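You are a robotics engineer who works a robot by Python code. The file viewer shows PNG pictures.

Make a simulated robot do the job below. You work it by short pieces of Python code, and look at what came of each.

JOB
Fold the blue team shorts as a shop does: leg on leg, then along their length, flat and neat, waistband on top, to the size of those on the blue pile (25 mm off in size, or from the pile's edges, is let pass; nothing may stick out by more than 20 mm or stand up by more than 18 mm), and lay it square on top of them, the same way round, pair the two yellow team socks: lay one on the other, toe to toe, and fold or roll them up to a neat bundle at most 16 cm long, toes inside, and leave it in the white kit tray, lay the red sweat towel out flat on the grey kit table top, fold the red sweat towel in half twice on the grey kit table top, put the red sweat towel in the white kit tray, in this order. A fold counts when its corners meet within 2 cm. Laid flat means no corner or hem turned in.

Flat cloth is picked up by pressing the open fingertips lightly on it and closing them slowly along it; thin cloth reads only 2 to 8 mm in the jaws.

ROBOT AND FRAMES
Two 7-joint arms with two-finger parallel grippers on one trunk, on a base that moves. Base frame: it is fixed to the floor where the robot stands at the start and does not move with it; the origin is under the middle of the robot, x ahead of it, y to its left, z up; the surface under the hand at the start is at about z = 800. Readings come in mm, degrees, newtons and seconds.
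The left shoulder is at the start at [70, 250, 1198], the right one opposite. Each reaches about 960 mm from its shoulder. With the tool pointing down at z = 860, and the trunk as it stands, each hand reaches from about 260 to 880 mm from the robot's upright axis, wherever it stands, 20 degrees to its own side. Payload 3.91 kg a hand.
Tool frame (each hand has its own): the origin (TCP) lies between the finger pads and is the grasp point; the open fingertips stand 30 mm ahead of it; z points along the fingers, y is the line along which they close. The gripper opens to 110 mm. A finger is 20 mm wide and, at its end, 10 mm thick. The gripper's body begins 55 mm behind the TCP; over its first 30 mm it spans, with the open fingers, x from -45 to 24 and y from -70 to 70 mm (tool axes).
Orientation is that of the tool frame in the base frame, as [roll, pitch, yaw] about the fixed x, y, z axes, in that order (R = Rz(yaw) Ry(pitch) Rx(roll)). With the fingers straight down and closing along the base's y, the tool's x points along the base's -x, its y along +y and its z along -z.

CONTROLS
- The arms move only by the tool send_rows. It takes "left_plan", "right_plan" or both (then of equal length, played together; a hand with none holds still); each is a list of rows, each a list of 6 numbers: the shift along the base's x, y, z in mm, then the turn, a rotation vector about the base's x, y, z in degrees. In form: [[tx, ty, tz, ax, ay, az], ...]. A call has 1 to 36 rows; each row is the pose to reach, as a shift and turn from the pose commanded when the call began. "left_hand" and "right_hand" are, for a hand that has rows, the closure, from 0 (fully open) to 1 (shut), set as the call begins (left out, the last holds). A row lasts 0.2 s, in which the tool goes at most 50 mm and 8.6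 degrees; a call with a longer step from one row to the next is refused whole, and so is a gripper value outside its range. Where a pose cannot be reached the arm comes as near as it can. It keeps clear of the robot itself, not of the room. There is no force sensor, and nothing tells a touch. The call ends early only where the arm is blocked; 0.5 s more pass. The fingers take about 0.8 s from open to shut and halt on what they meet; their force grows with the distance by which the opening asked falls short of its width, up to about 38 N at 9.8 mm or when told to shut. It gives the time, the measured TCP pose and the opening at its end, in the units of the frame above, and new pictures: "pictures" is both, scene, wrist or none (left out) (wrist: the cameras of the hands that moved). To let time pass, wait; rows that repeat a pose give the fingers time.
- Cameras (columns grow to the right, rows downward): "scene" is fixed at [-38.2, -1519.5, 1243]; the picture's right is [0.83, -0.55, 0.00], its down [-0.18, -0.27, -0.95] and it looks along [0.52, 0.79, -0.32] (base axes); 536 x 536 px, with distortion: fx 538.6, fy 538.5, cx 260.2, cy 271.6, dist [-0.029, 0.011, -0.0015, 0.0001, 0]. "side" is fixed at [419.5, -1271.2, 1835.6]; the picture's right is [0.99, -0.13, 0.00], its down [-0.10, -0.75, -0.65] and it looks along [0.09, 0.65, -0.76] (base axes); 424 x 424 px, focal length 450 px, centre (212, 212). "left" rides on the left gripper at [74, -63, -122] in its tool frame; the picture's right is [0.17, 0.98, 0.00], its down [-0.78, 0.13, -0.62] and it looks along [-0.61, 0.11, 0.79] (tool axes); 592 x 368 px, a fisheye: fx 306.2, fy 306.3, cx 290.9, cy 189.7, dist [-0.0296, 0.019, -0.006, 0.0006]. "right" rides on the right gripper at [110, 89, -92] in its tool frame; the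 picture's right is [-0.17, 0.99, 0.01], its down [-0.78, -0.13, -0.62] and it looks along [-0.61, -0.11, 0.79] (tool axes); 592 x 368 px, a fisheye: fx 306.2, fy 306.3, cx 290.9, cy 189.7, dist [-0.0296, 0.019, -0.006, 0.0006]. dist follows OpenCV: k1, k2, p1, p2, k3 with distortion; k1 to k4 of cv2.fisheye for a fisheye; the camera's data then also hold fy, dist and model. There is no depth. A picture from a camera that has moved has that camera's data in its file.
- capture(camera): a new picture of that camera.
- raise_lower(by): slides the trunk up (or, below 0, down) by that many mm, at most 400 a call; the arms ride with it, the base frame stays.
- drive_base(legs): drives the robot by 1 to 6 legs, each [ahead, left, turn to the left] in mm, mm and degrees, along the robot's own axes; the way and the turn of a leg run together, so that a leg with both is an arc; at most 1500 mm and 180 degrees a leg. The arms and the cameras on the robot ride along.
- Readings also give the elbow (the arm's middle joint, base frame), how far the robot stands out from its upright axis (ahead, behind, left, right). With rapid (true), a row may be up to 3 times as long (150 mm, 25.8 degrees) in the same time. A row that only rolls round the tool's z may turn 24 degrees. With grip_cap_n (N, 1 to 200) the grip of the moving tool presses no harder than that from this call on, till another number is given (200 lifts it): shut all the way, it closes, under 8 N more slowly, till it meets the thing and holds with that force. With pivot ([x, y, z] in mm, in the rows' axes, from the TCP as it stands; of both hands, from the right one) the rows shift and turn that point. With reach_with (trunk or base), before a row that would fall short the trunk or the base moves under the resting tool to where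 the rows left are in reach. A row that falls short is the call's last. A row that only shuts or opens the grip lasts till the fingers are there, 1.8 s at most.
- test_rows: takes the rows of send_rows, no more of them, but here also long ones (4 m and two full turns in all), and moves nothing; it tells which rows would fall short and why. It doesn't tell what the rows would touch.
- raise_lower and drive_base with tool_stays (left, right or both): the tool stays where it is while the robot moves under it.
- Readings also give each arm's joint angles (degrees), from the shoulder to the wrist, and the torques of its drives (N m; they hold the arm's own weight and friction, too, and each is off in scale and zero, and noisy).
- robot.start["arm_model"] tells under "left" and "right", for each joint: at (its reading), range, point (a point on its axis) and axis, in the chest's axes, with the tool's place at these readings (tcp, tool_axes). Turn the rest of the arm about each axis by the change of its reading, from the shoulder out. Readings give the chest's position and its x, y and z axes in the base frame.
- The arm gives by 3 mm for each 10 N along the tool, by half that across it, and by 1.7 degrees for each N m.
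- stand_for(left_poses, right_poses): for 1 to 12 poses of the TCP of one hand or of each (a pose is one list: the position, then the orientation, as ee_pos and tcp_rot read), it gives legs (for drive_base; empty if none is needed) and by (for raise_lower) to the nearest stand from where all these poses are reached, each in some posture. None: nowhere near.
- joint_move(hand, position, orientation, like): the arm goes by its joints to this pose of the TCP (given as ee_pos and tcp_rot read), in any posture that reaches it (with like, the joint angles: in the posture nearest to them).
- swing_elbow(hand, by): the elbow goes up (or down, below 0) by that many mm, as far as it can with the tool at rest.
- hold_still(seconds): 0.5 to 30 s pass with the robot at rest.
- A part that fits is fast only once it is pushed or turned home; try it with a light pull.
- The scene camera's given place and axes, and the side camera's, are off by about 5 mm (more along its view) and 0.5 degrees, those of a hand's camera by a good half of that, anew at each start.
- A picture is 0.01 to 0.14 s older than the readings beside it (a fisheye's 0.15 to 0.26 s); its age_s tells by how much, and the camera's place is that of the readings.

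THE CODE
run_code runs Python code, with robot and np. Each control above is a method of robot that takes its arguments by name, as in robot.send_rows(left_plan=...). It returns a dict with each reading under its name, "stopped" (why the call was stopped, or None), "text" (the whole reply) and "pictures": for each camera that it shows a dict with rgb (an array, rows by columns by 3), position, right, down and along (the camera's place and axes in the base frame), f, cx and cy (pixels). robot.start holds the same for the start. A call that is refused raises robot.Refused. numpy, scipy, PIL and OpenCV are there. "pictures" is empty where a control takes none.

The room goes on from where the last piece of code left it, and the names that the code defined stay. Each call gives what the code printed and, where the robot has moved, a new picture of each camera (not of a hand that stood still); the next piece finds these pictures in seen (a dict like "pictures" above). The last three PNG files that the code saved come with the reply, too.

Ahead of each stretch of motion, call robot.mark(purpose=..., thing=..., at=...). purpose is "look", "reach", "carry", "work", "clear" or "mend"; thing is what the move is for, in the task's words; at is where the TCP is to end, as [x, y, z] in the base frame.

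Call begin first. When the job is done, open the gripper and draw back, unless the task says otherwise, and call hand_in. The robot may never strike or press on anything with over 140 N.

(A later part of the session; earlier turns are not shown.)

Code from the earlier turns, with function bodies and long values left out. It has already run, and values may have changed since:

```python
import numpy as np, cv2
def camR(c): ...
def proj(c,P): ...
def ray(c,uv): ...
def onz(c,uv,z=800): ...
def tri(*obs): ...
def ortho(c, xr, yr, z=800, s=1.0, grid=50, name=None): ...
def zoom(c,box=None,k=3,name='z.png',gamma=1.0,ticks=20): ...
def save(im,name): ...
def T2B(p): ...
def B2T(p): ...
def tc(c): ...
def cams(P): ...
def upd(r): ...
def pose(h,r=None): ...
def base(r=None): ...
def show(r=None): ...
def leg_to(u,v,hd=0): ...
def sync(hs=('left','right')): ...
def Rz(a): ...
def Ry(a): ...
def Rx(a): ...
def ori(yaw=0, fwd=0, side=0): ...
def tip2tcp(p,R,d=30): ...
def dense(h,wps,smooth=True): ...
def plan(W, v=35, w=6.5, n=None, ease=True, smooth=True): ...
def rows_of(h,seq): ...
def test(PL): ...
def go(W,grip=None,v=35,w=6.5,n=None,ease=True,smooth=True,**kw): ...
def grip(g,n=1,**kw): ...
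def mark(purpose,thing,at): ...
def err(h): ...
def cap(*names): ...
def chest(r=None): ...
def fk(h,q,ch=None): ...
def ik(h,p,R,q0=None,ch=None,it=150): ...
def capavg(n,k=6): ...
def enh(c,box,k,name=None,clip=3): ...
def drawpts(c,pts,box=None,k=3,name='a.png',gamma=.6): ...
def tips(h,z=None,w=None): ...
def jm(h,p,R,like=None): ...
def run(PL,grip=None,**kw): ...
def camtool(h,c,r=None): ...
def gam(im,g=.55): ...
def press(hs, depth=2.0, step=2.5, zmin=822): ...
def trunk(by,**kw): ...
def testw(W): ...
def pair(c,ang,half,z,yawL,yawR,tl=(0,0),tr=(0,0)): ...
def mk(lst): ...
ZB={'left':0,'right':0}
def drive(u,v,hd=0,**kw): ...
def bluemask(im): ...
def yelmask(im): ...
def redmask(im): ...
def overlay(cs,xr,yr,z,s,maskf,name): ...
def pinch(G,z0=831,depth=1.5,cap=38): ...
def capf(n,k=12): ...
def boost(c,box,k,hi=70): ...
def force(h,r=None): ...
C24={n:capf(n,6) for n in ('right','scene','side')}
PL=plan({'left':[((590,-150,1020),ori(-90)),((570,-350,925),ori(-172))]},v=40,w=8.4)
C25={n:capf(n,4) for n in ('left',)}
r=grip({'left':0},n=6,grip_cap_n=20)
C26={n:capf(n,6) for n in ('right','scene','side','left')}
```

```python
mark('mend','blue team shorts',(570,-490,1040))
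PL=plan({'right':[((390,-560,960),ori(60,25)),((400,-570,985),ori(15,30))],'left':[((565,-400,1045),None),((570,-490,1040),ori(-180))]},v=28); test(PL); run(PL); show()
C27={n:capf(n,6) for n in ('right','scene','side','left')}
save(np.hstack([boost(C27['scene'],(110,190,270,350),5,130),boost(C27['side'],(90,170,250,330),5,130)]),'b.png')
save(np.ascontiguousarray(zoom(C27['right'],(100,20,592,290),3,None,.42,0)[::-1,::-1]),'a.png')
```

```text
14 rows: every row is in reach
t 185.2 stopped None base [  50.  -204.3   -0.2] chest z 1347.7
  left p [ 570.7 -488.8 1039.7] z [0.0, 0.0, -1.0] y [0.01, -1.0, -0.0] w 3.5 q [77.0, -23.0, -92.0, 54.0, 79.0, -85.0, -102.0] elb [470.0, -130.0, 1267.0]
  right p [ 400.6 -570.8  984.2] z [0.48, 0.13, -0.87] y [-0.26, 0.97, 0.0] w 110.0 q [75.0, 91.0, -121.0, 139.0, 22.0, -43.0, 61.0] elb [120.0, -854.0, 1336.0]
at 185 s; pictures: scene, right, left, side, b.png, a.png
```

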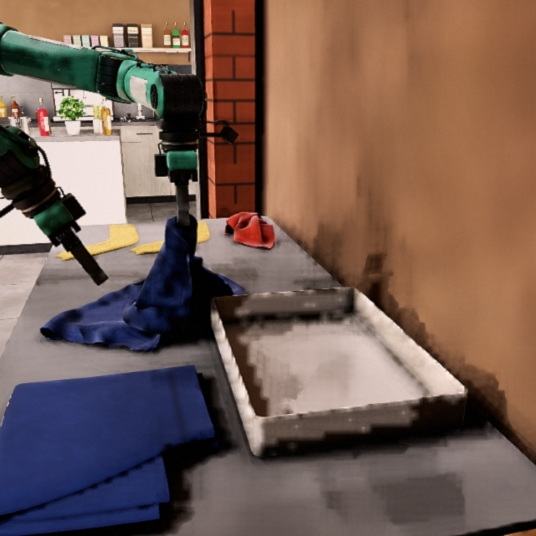

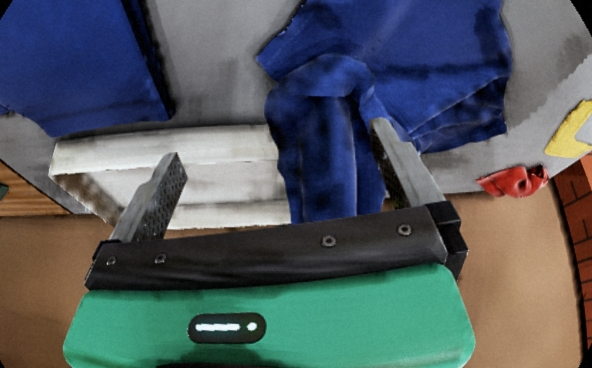

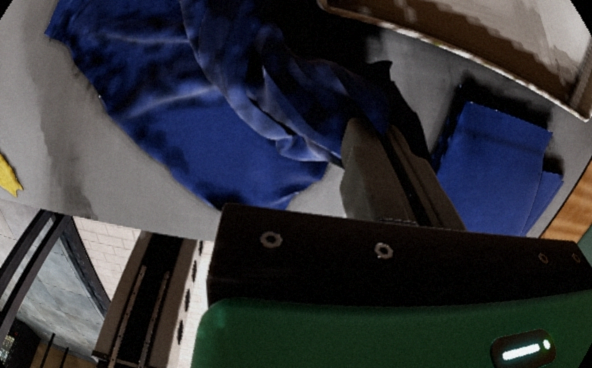

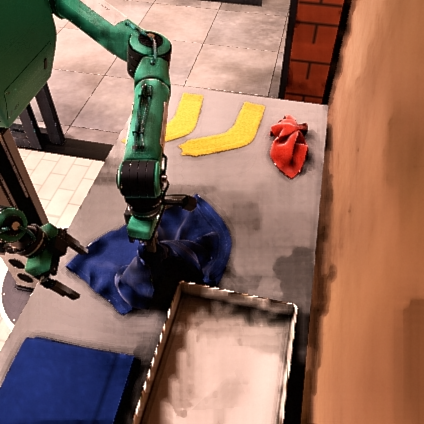

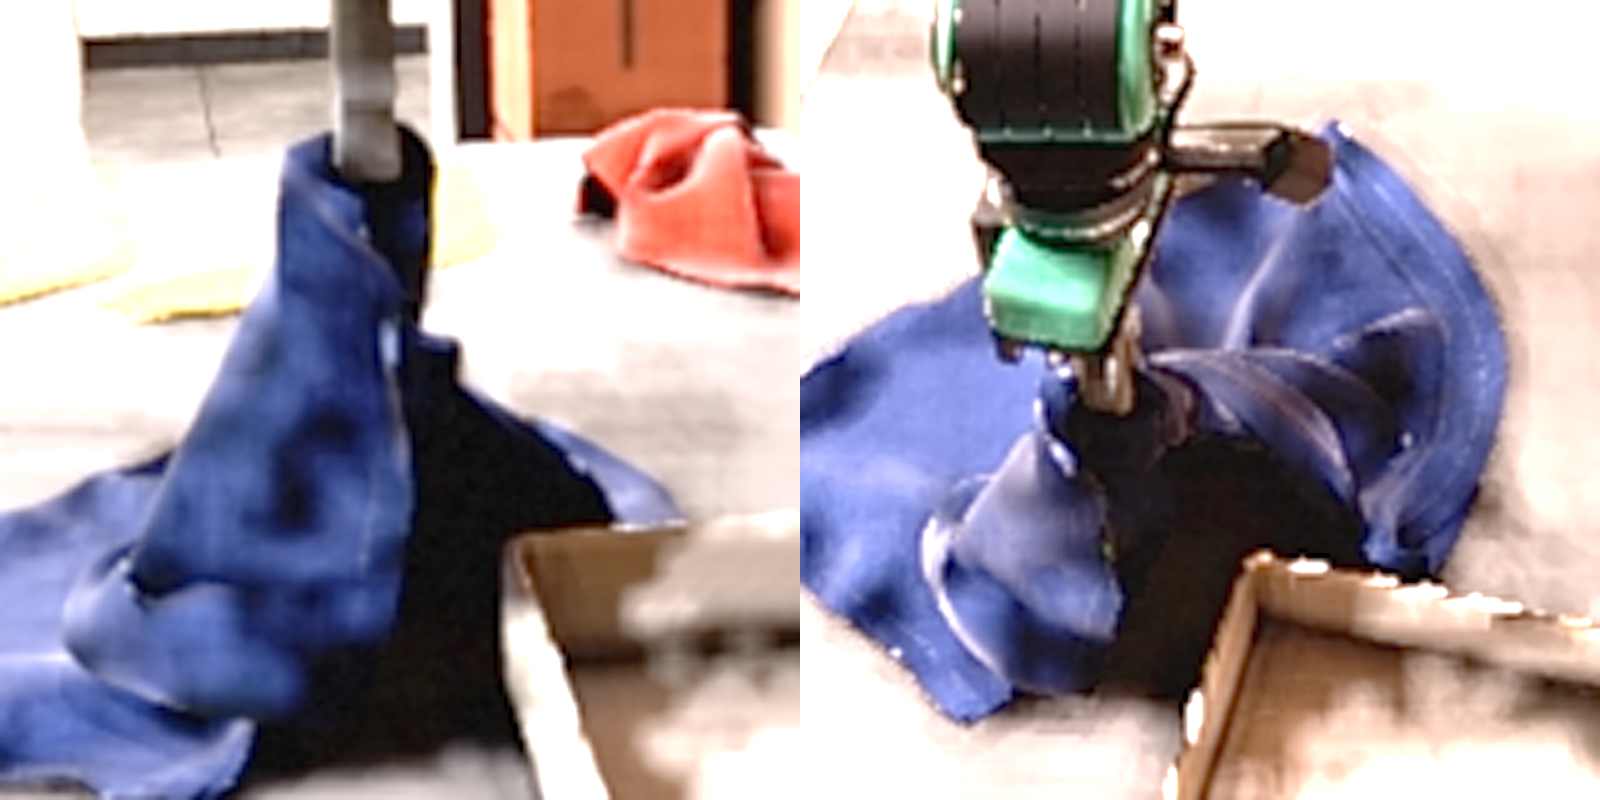

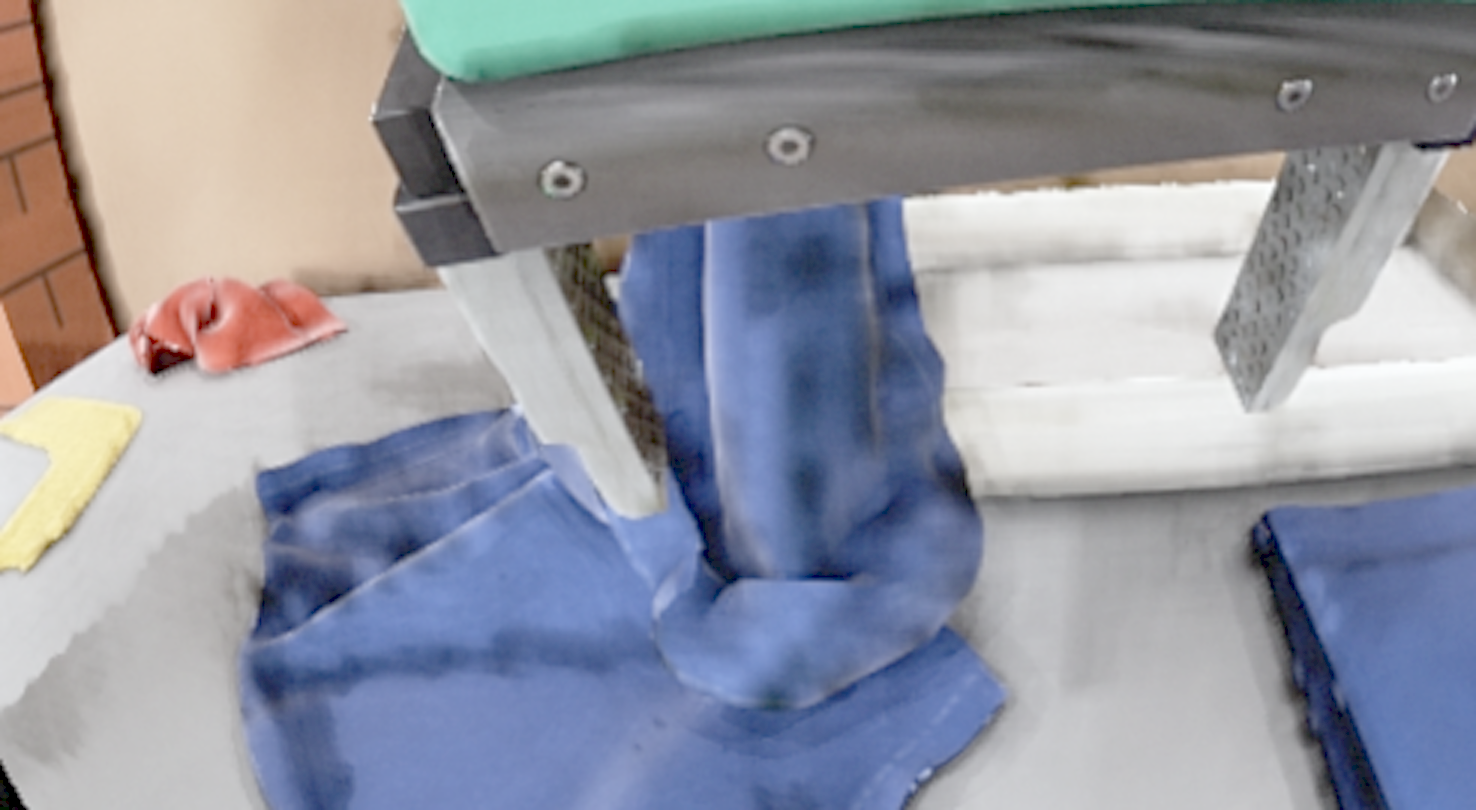

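```python
mark('mend','blue team shorts',(560,-400,1240))
PL=plan({'left':[((565,-440,1130),None),((560,-400,1240),None)],'right':[((400,-570,1030),ori(35,30)),((420,-560,1110),ori(50,35))]},v=30); test(PL); run(PL); show()
C28={n:capf(n,6) for n in ('right','scene','side','left')}
save(np.hstack([boost(C28['scene'],(90,80,250,280),5,130),boost(C28['side'],(70,100,230,300),5,130)]),'b.png')
save(np.ascontiguousarray(zoom(C28['right'],(100,20,592,290),3,None,.42,0)[::-1,::-1]),'a.png')
```

```text
9 rows: every row is in reach
t 187.7 stopped None base [  50.  -204.3   -0.2] chest z 1352.2
  left p [ 559.4 -400.2 1239.8] z [0.0, 0.0, -1.0] y [-0.0, -1.0, -0.0] w 3.5 q [91.0, -9.0, -79.0, 77.0, 88.0, -101.0, -94.0] elb [511.0, -36.0, 1363.0]
  right p [ 420.3 -560.5 1109.5] z [0.37, 0.44, -0.82] y [-0.77, 0.64, -0.0] w 110.0 q [84.0, 102.0, -102.0, 139.0, 86.0, -43.0, -17.0] elb [52.0, -849.0, 1355.0]
at 188 s; pictures: scene, right, left, side, b.png, a.png
```

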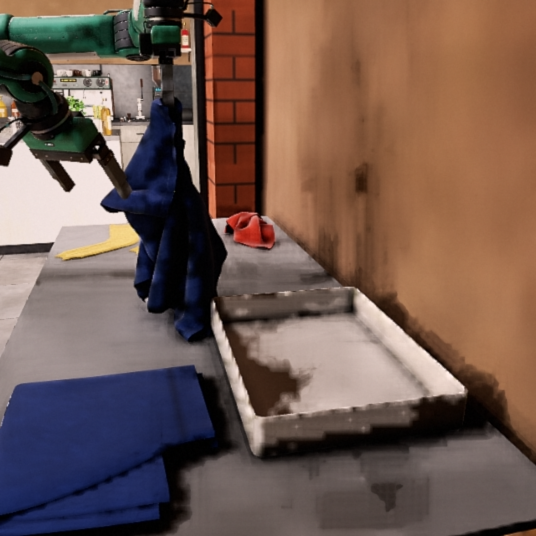

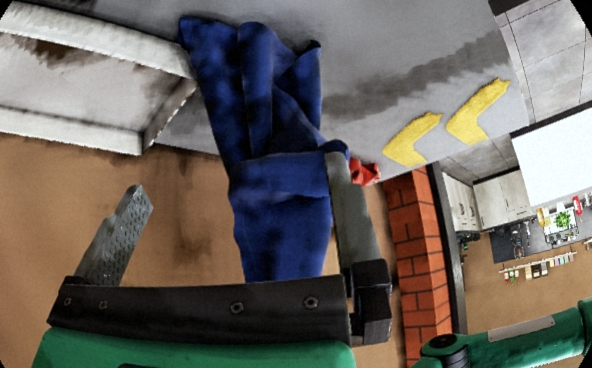

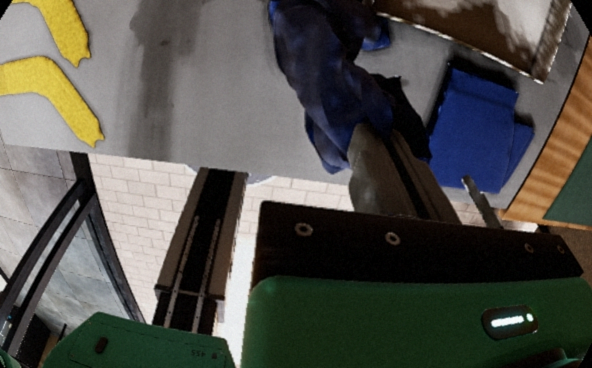

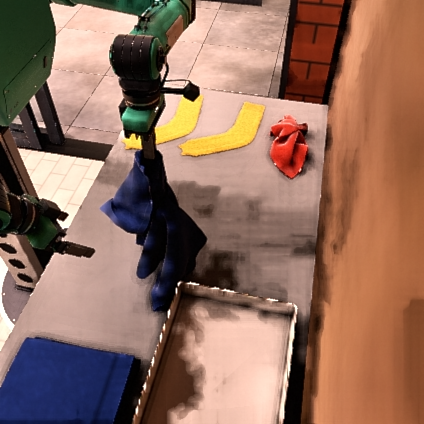

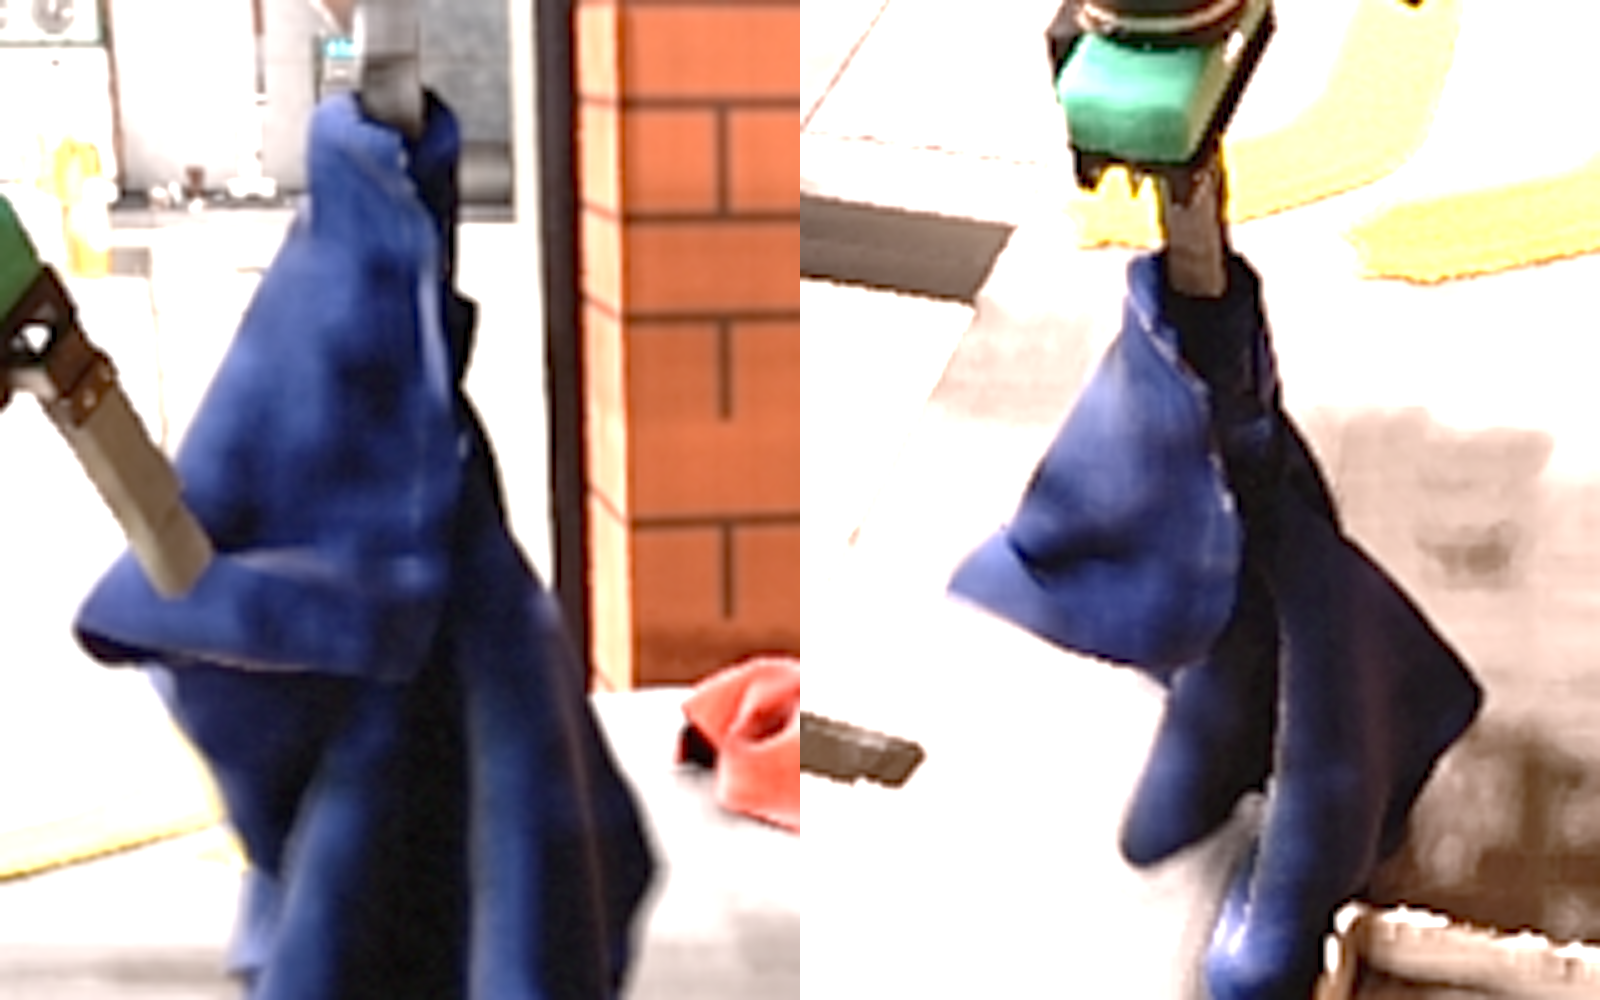

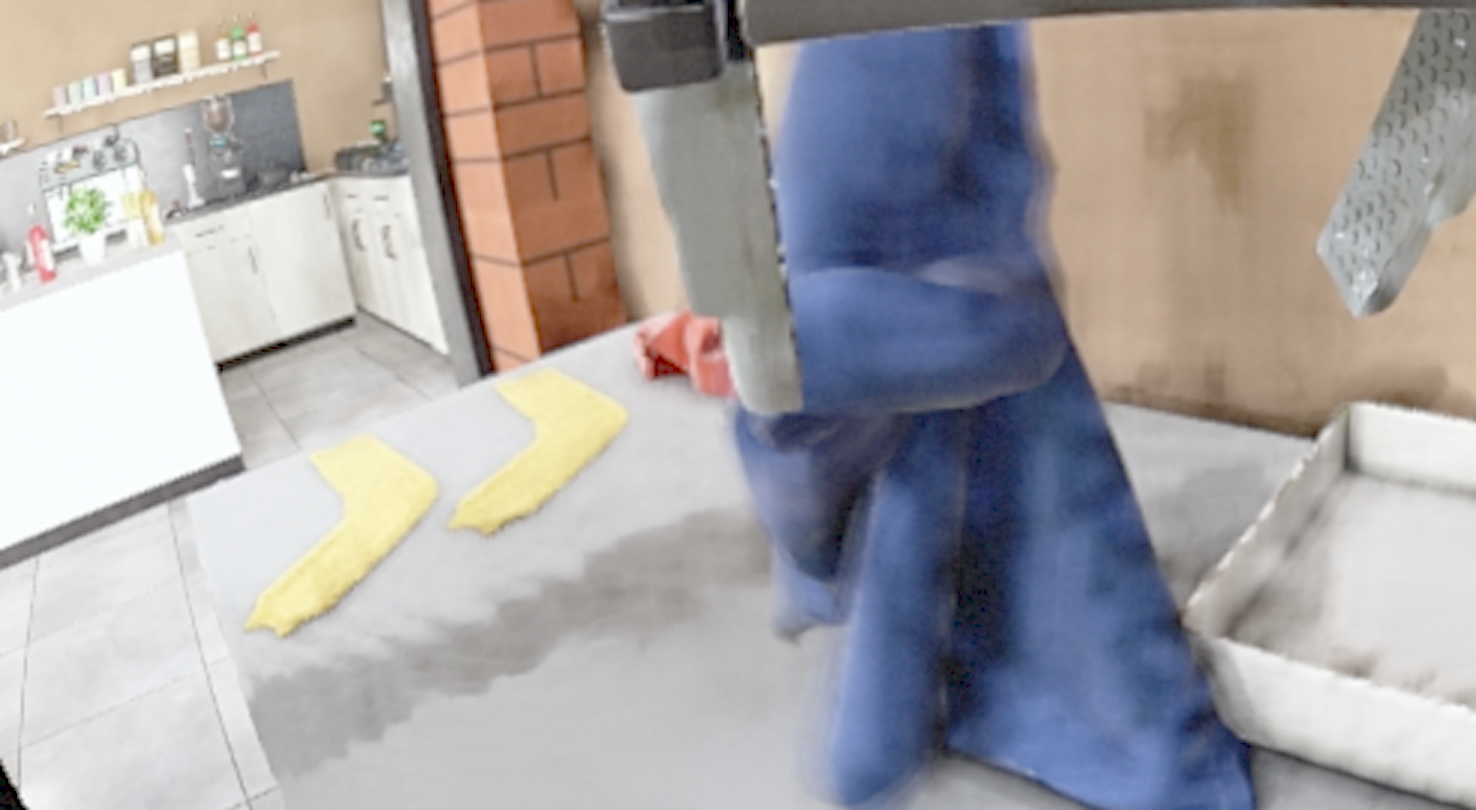

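```python
mark('mend','blue team shorts',(545,-560,1050))
PL=plan({'left':[((560,-370,1255),ori(-215)),((560,-350,1265),ori(-250))],'right':[((480,-590,1110),ori(75,45)),((545,-560,1085),ori(90,50))]},v=30); test(PL); run(PL); show()
C29={n:capf(n,6) for n in ('right','scene','side','left')}
save(np.hstack([boost(C29['scene'],(90,80,250,280),5,130),boost(C29['side'],(70,80,230,280),5,130)]),'b.png')
save(np.ascontiguousarray(zoom(C29['right'],(100,20,500,290),3.5,None,.42,0)[::-1,::-1]),'a.png')
```

```text
13 rows: every row is in reach
t 191.2 stopped None base [  50.  -204.3   -0.2] chest z 1348.9
  left p [ 559.9 -350.7 1264.4] z [-0.0, 0.0, -1.0] y [-0.94, -0.35, 0.0] w 3.5 q [94.0, -2.0, -79.0, 84.0, 94.0, -101.0, -162.0] elb [517.0, 13.0, 1384.0]
  right p [ 545.3 -560.9 1084.1] z [-0.0, 0.77, -0.64] y [-1.0, 0.0, 0.0] w 110.0 q [84.0, 78.0, -104.0, 103.0, 138.0, -58.0, -89.0] elb [219.0, -841.0, 1333.0]
at 192 s; pictures: scene, right, left, side, b.png, a.png
```

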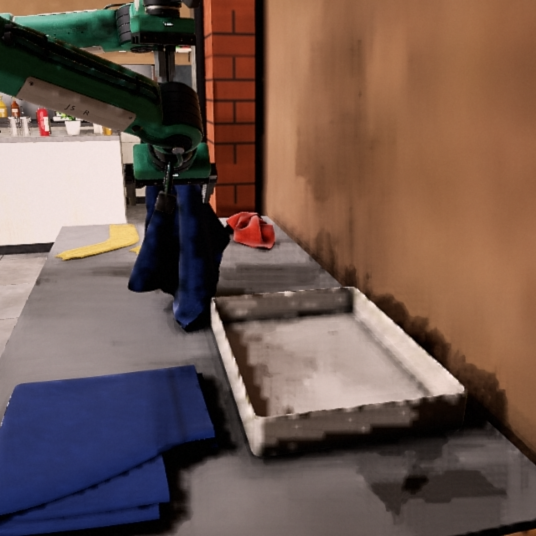

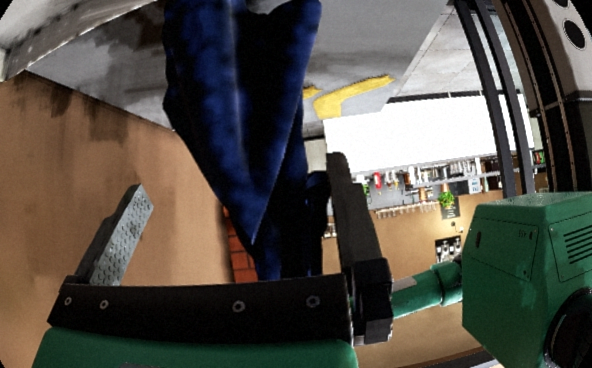

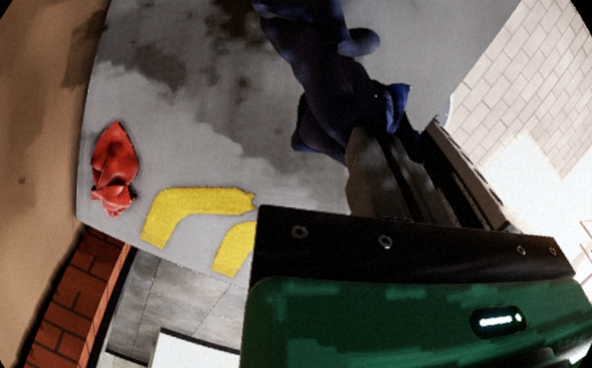

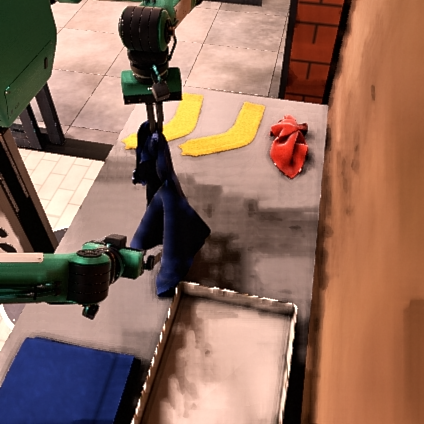

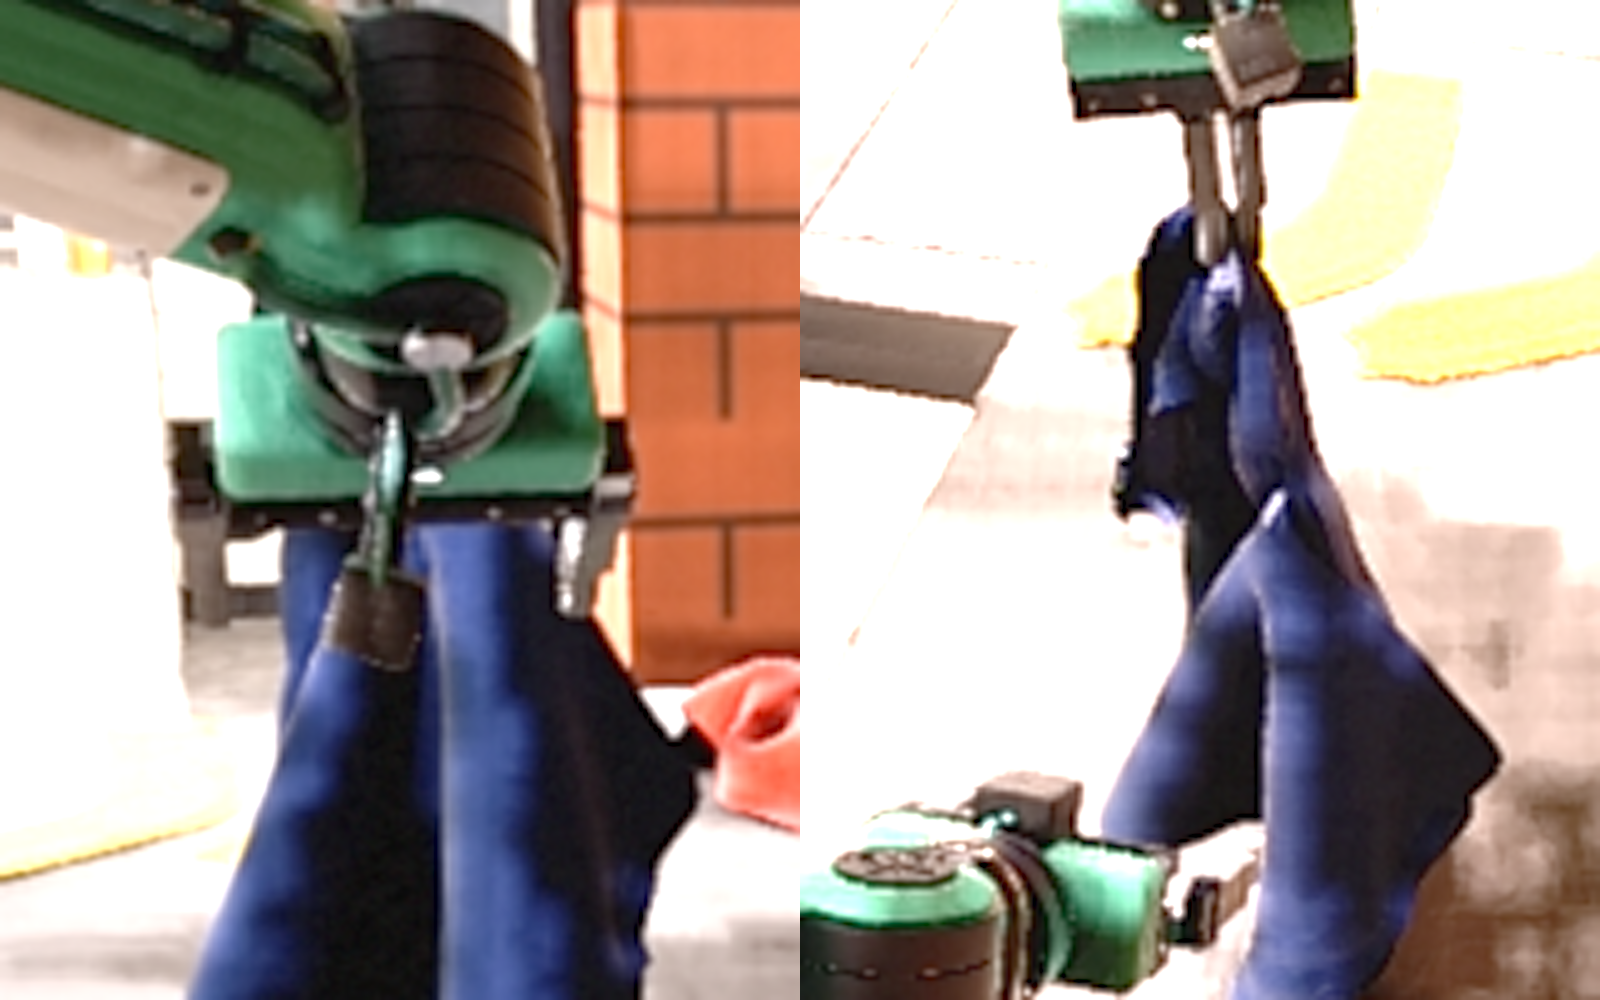

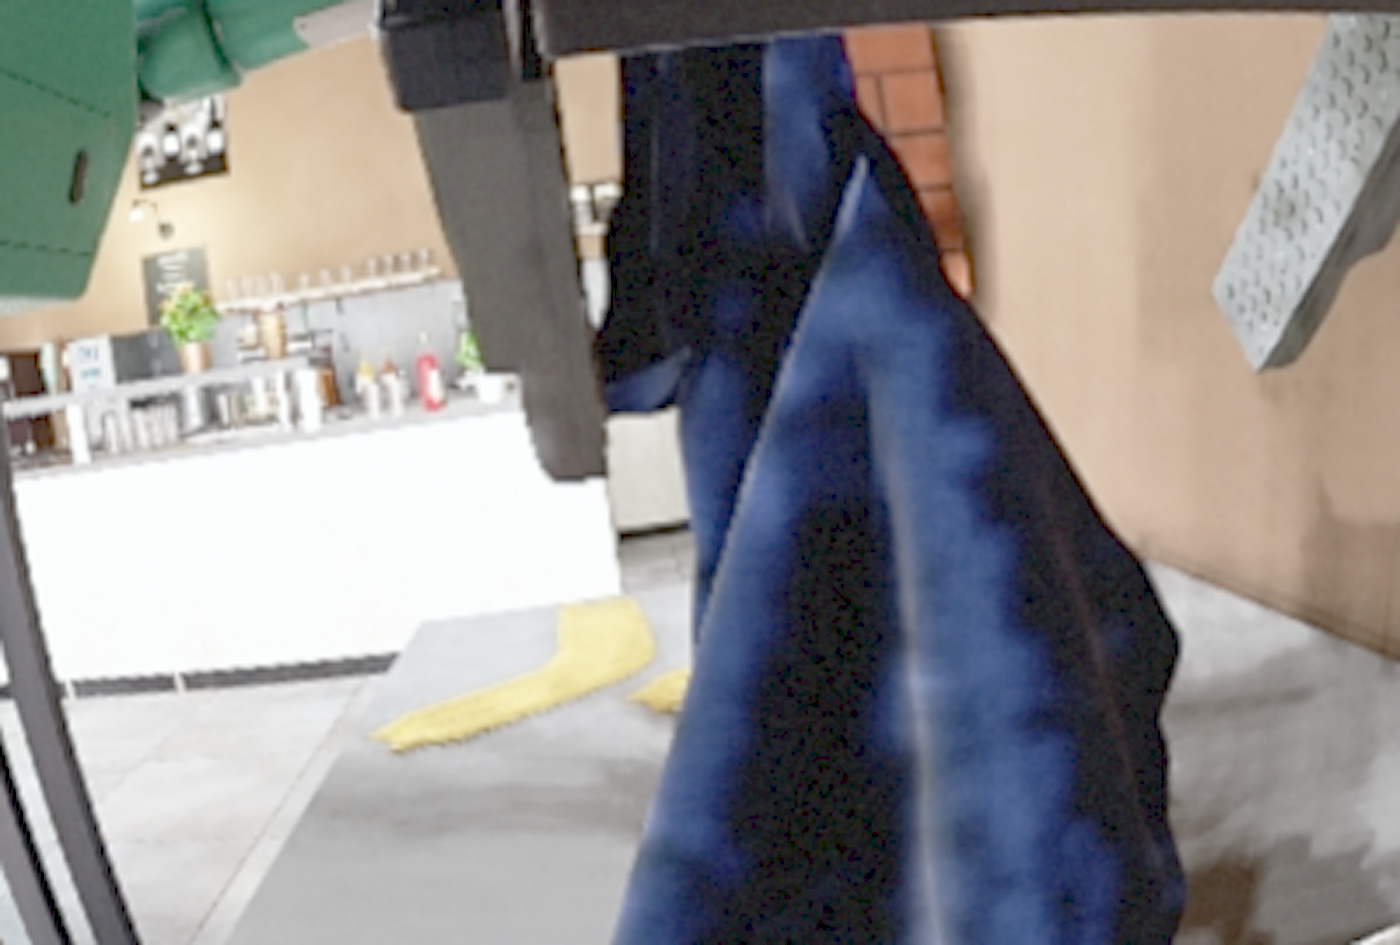

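```python
print(tri((C29['right'],(322,172)),(C29['side'],(135,183))))
print(tri((C29['right'],(322,172)),(C29['side'],(135,183)),(C29['left'],(405,87))))
print('C28 end',tri((C28['scene'],(172,213)),(C28['side'],(146,232))),'tip',tri((C28['scene'],(104,206)),(C28['side'],(100,217))),'hem mid',tri((C28['scene'],(180,170)),(C28['side'],(156,200))))
mark('mend','blue team shorts',(420,-450,1080))
PL=plan({'left':[((585,-330,1265),ori(-235)),((600,-320,1265),ori(-225))],'right':[((470,-530,1090),ori(70,48)),((450,-440,1090),ori(42,48))]},v=30); test(PL); run(PL); show()
C30={n:capf(n,8) for n in ('right','scene','side','left')}
save(np.hstack([boost(C30['scene'],(110,60,270,260),5,110),boost(C30['side'],(80,70,240,270),5,110)]),'b.png')
save(np.ascontiguousarray(boost(C30['right'],(140,60,420,290),4.5,110)[::-1,::-1]),'a.png')
```

```text
(array([ 487.6, -343.8, 1051.9]), [4.5, 4.5])
(array([ 486.8, -370.1, 1064. ]), [12.8, 13.8, 14.3])
C28 end (array([ 551.8, -466.5, 1031.5]), [2.7, 2.7]) tip (array([ 436.7, -457.4, 1046.5]), [1.2, 1.2]) hem mid (array([ 572. , -429.7, 1103.9]), [3.8, 3.8])
9 rows: right hand would fall short: row 9 (row 9: joint 4 at its end (1 is at the shoulder); short by 4.0 mm and 1.0 degrees; the last pose is in reach with the trunk moved by 50.0 mm; with reach_with the robot looks for a place from which the rows are in reach)
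STOPPED None ['right hand out of reach, approached as far as the arm can: row 9 (row 9: joint 4 at its end (1 is at the shoulder); short by 4.0 mm and 1.0 degrees)']
Traceback (most recent call last):
  File "code69", line 6, in <module>
    PL=plan({'left':[((585,-330,1265),ori(-235)),((600,-320,1265),ori(-225))],'right':[((470,-530,1090),ori(70,48)),((450,-440,1090),ori(42,48))]},v=30); test(PL); run(PL); show()
                                                                                                                                                                    ~~~^^^^
  File "code15", line 17, in run
    print('STOPPED',r['stopped'],odd); sync(tuple(PL)); raise RuntimeError('move fell short')
                                                        ^^^^^^^^^^^^^^^^^^^^^^^^^^^^^^^^^^^^^
RuntimeError: move fell short
at 194 s; pictures: scene, right, left, side
```

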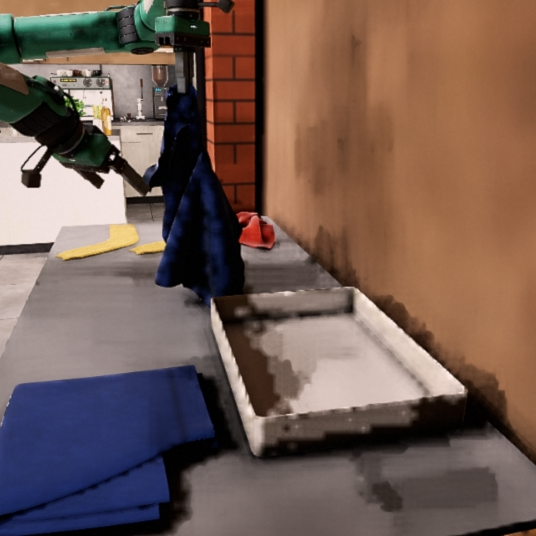

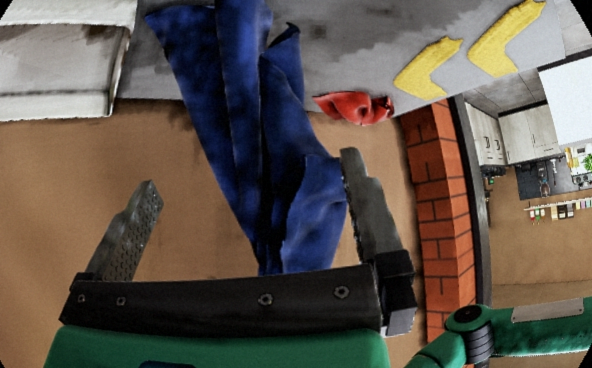

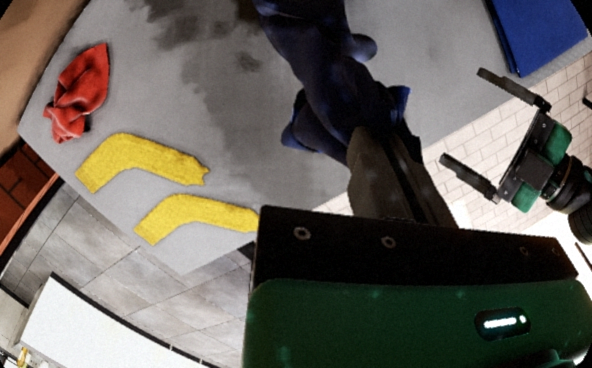

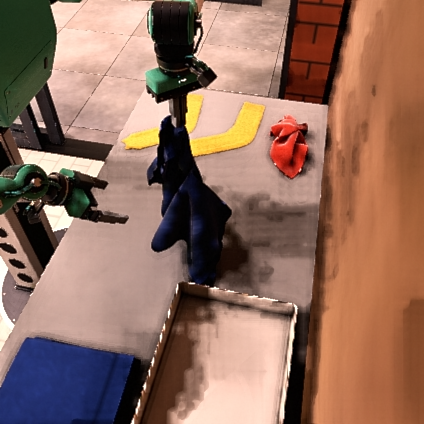

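```python
show()
C30={n:capf(n,8) for n in ('right','scene','side','left')}
save(np.hstack([boost(C30['scene'],(110,60,270,260),5,110),boost(C30['side'],(100,70,260,270),5,110)]),'b.png')
save(np.ascontiguousarray(boost(C30['right'],(200,90,400,280),5.5,130)[::-1,::-1]),'a.png')
save(boost(C30['left'],(240,0,440,170),5,80),'c.png')
```

```text
t 193.9 stopped None base [  50.  -204.3   -0.2] chest z 1349.0
  left p [ 599.8 -320.4 1265.1] z [-0.0, -0.0, -1.0] y [-0.71, -0.71, 0.0] w 3.5 q [94.0, 2.0, -79.0, 82.0, 93.0, -102.0, -144.0] elb [518.0, 37.0, 1382.0]
  right p [ 451.8 -443.9 1089.1] z [0.54, 0.51, -0.67] y [-0.68, 0.73, 0.0] w 110.0 q [74.0, 84.0, -104.0, 144.0, 33.0, -32.0, 41.0] elb [177.0, -849.0, 1327.0]
at 196 s; pictures: b.png, a.png, c.png
```

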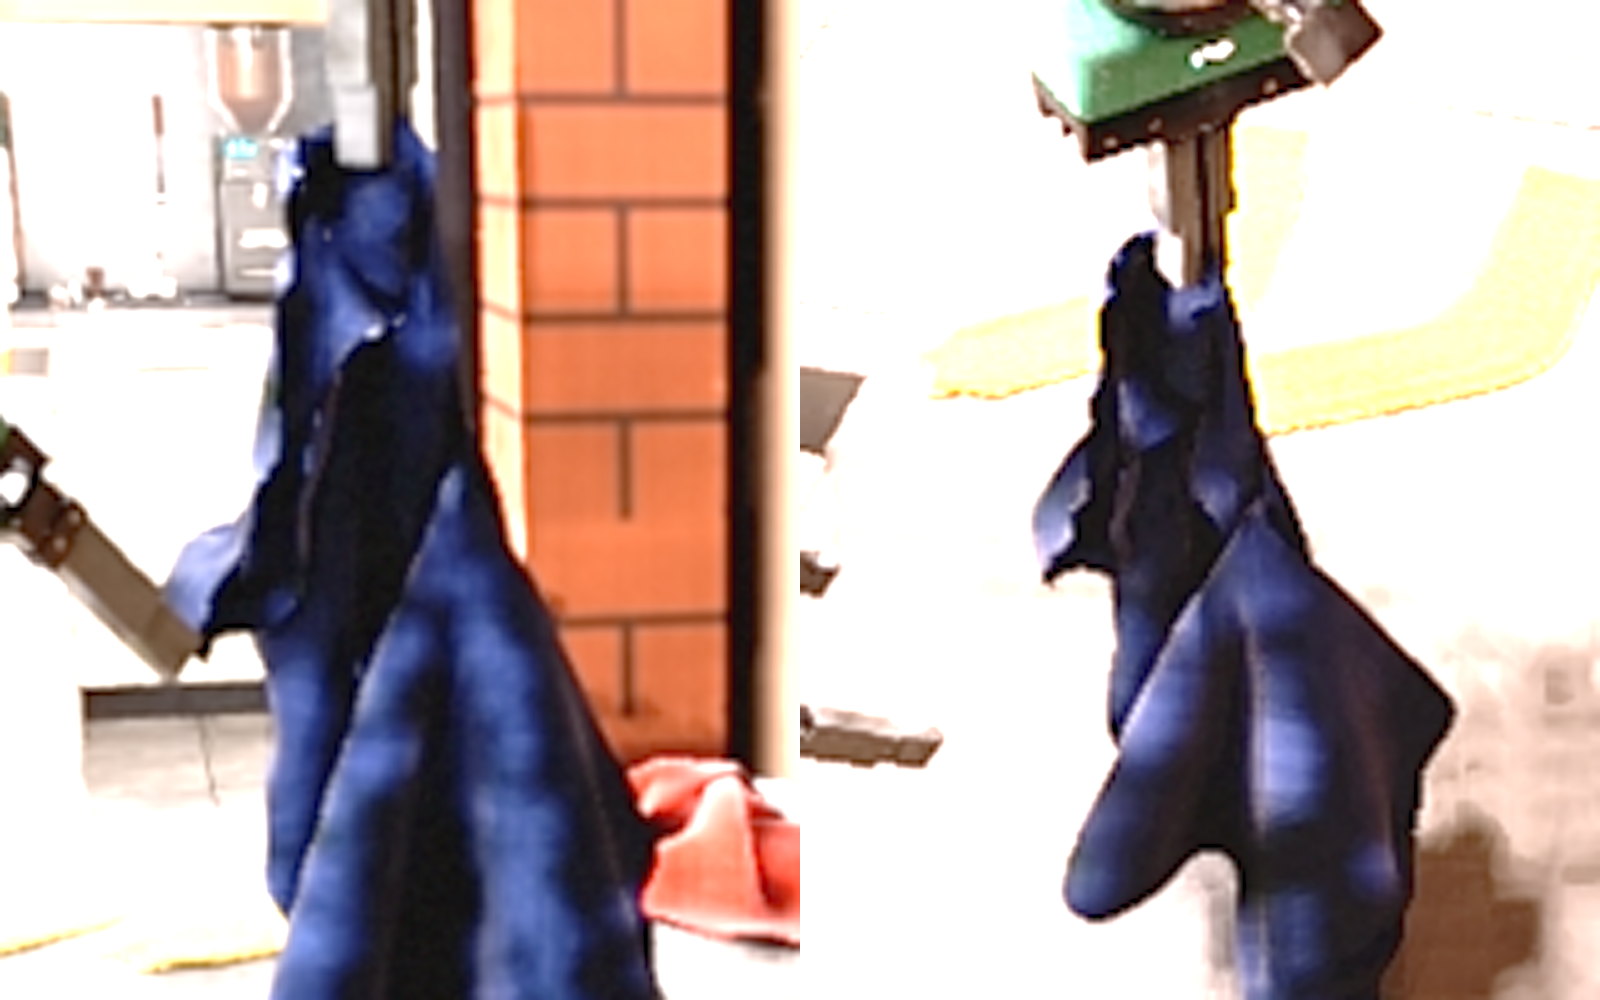

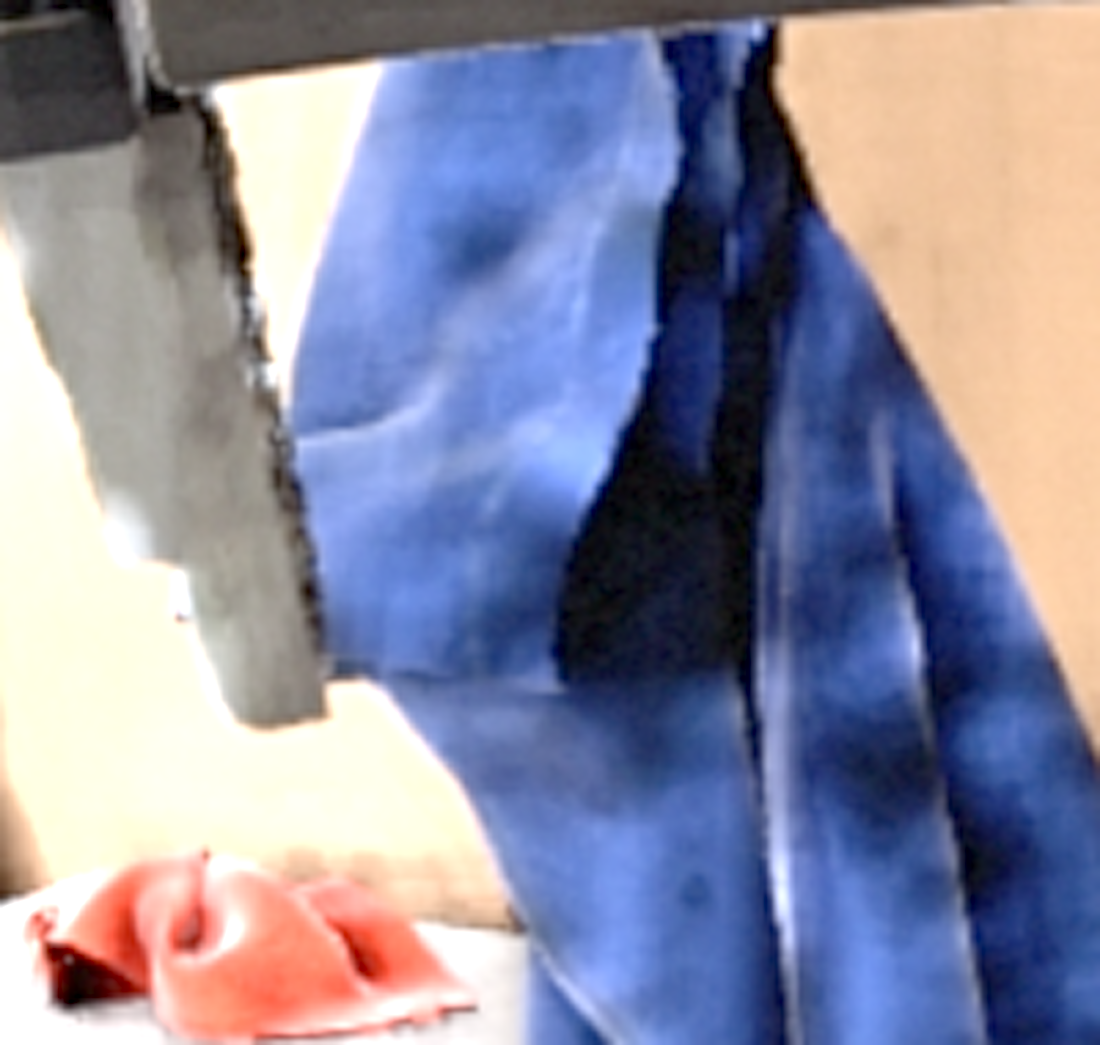

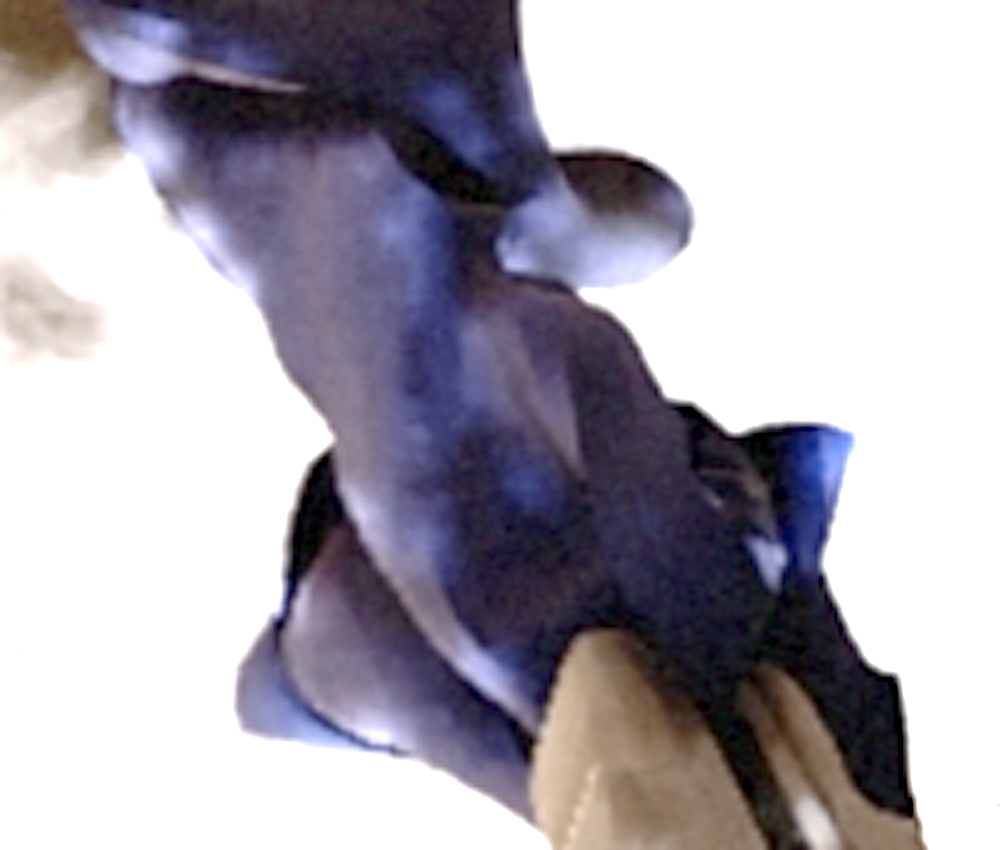

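```python
R_,S_,D_,L_=C30['right'],C30['scene'],C30['side'],C30['left']
print('corner',tri((R_,(298,156)),(S_,(151,190)),(D_,(149,186)),(L_,(410,87))),tri((R_,(298,156)),(L_,(410,87))))
print('near hem mid',tri((R_,(280,222)),(S_,(162,157))),'top',tri((R_,(277,255)),(S_,(165,140))))
print('far lobe',tri((S_,(168,183)),(D_,(163,183))),tri((S_,(168,183)),(R_,(268,160))),tri((L_,(377,81)),(R_,(268,160))),tri((L_,(377,81)),(S_,(168,183))))
print('collar',tri((L_,(288,143)),(R_,(345,190))))
save(np.hstack([boost(S_,(135,110,200,205),9,45),boost(D_,(135,115,200,210),9,45)]),'b.png')
save(np.ascontiguousarray(boost(capf('right',16),(240,130,320,280),6,45)[::-1,::-1]),'a.png')
```

```text
corner (array([ 520.3, -365.7, 1055. ]), [19.7, 2.3, 14.5, 24.0]) (array([ 508.8, -376.8, 1044.1]), [18.3, 18.3])
near hem mid (array([ 549.1, -351. , 1107.4]), [10.2, 10.2]) top (array([ 557.8, -353. , 1139.3]), [11.1, 11.1])
far lobe (array([ 555.9, -340.2, 1065.3]), [1.9, 1.9]) (array([ 555.2, -352.1, 1051.9]), [14.5, 14.5]) (array([ 547.1, -358.4, 1039.1]), [0.1, 0.1]) (array([ 557.6, -356.2, 1066.6]), [1.1, 1.1])
collar (array([ 558.9, -240. , 1075.1]), [7.3, 7.3])
at 196 s; pictures: b.png, a.png
```

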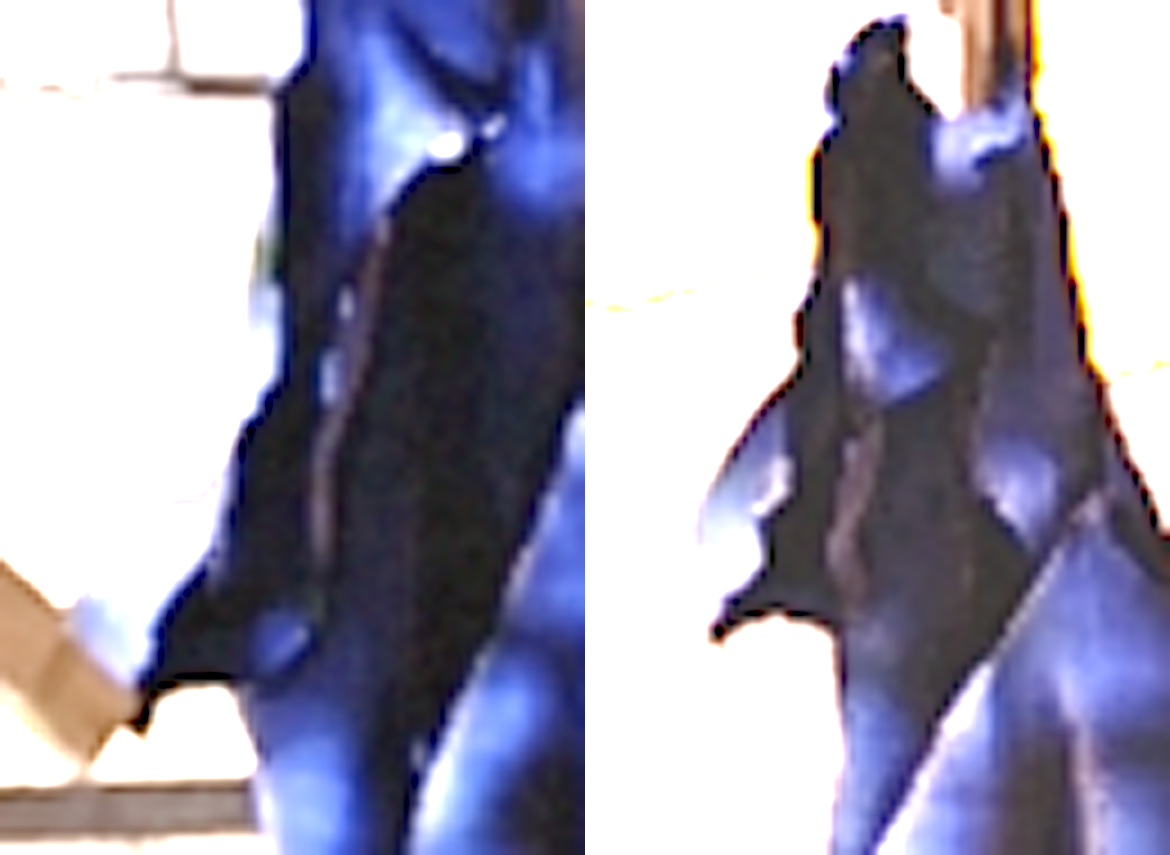

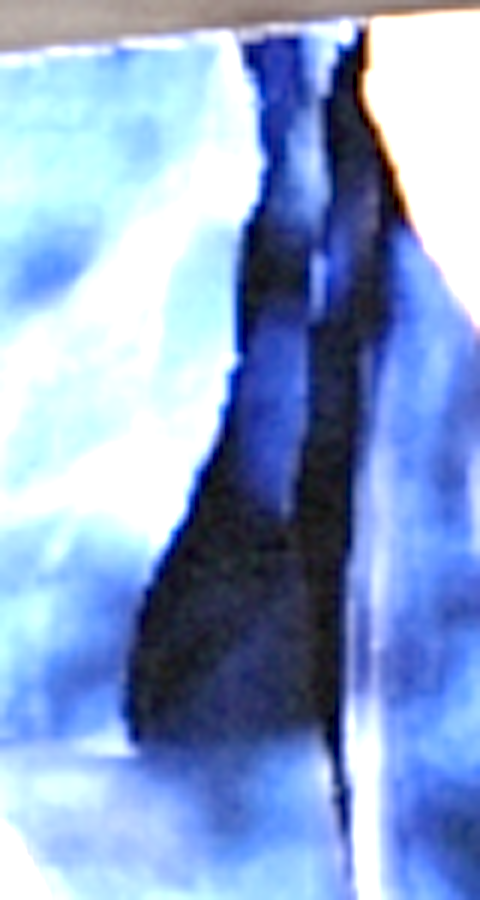

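```python
c=cap(); 
pts=np.vstack([tips('right'),tips('left')])
cr=tri((S_,(151,190)),(D_,(149,186))); print(cr)
pts=np.vstack([pts,cr[0]])
print(camtool('right',c['right']),camtool('left',c['left']))
drawpts(c['right'],pts,(100,80,440,300),3.5,'a.png',.45)
drawpts(c['left'],pts,(240,0,592,230),3.5,'b.png',.45)
im1=zoom(c['scene'],(60,60,240,230),4.5,None,.5); im2=zoom(c['side'],(60,80,240,250),4.5,None,.5)
for im,cc,o in ((im1,c['scene'],(60,60)),(im2,c['side'],(60,80))):
    for u,v in proj(cc,pts): cv2.circle(im,(int((u-o[0]+.5)*4.5),int((v-o[1]+.5)*4.5)),3,(255,0,0),-1)
save(np.hstack([im1,im2]),'c.png')
```

```text
(array([ 521.4, -346.3, 1053.6]), [1.7, 1.7])
(array([  96.3,   43.2, -111.3]), [[-0.172, 0.985, -0.005], [-0.778, -0.138, -0.613], [-0.605, -0.102, 0.79]]) (array([  75.3,  -55.6, -114.7]), [[0.174, 0.985, -0.003], [-0.775, 0.136, -0.617], [-0.607, 0.109, 0.787]])
at 196 s; pictures: a.png, b.png, c.png
```

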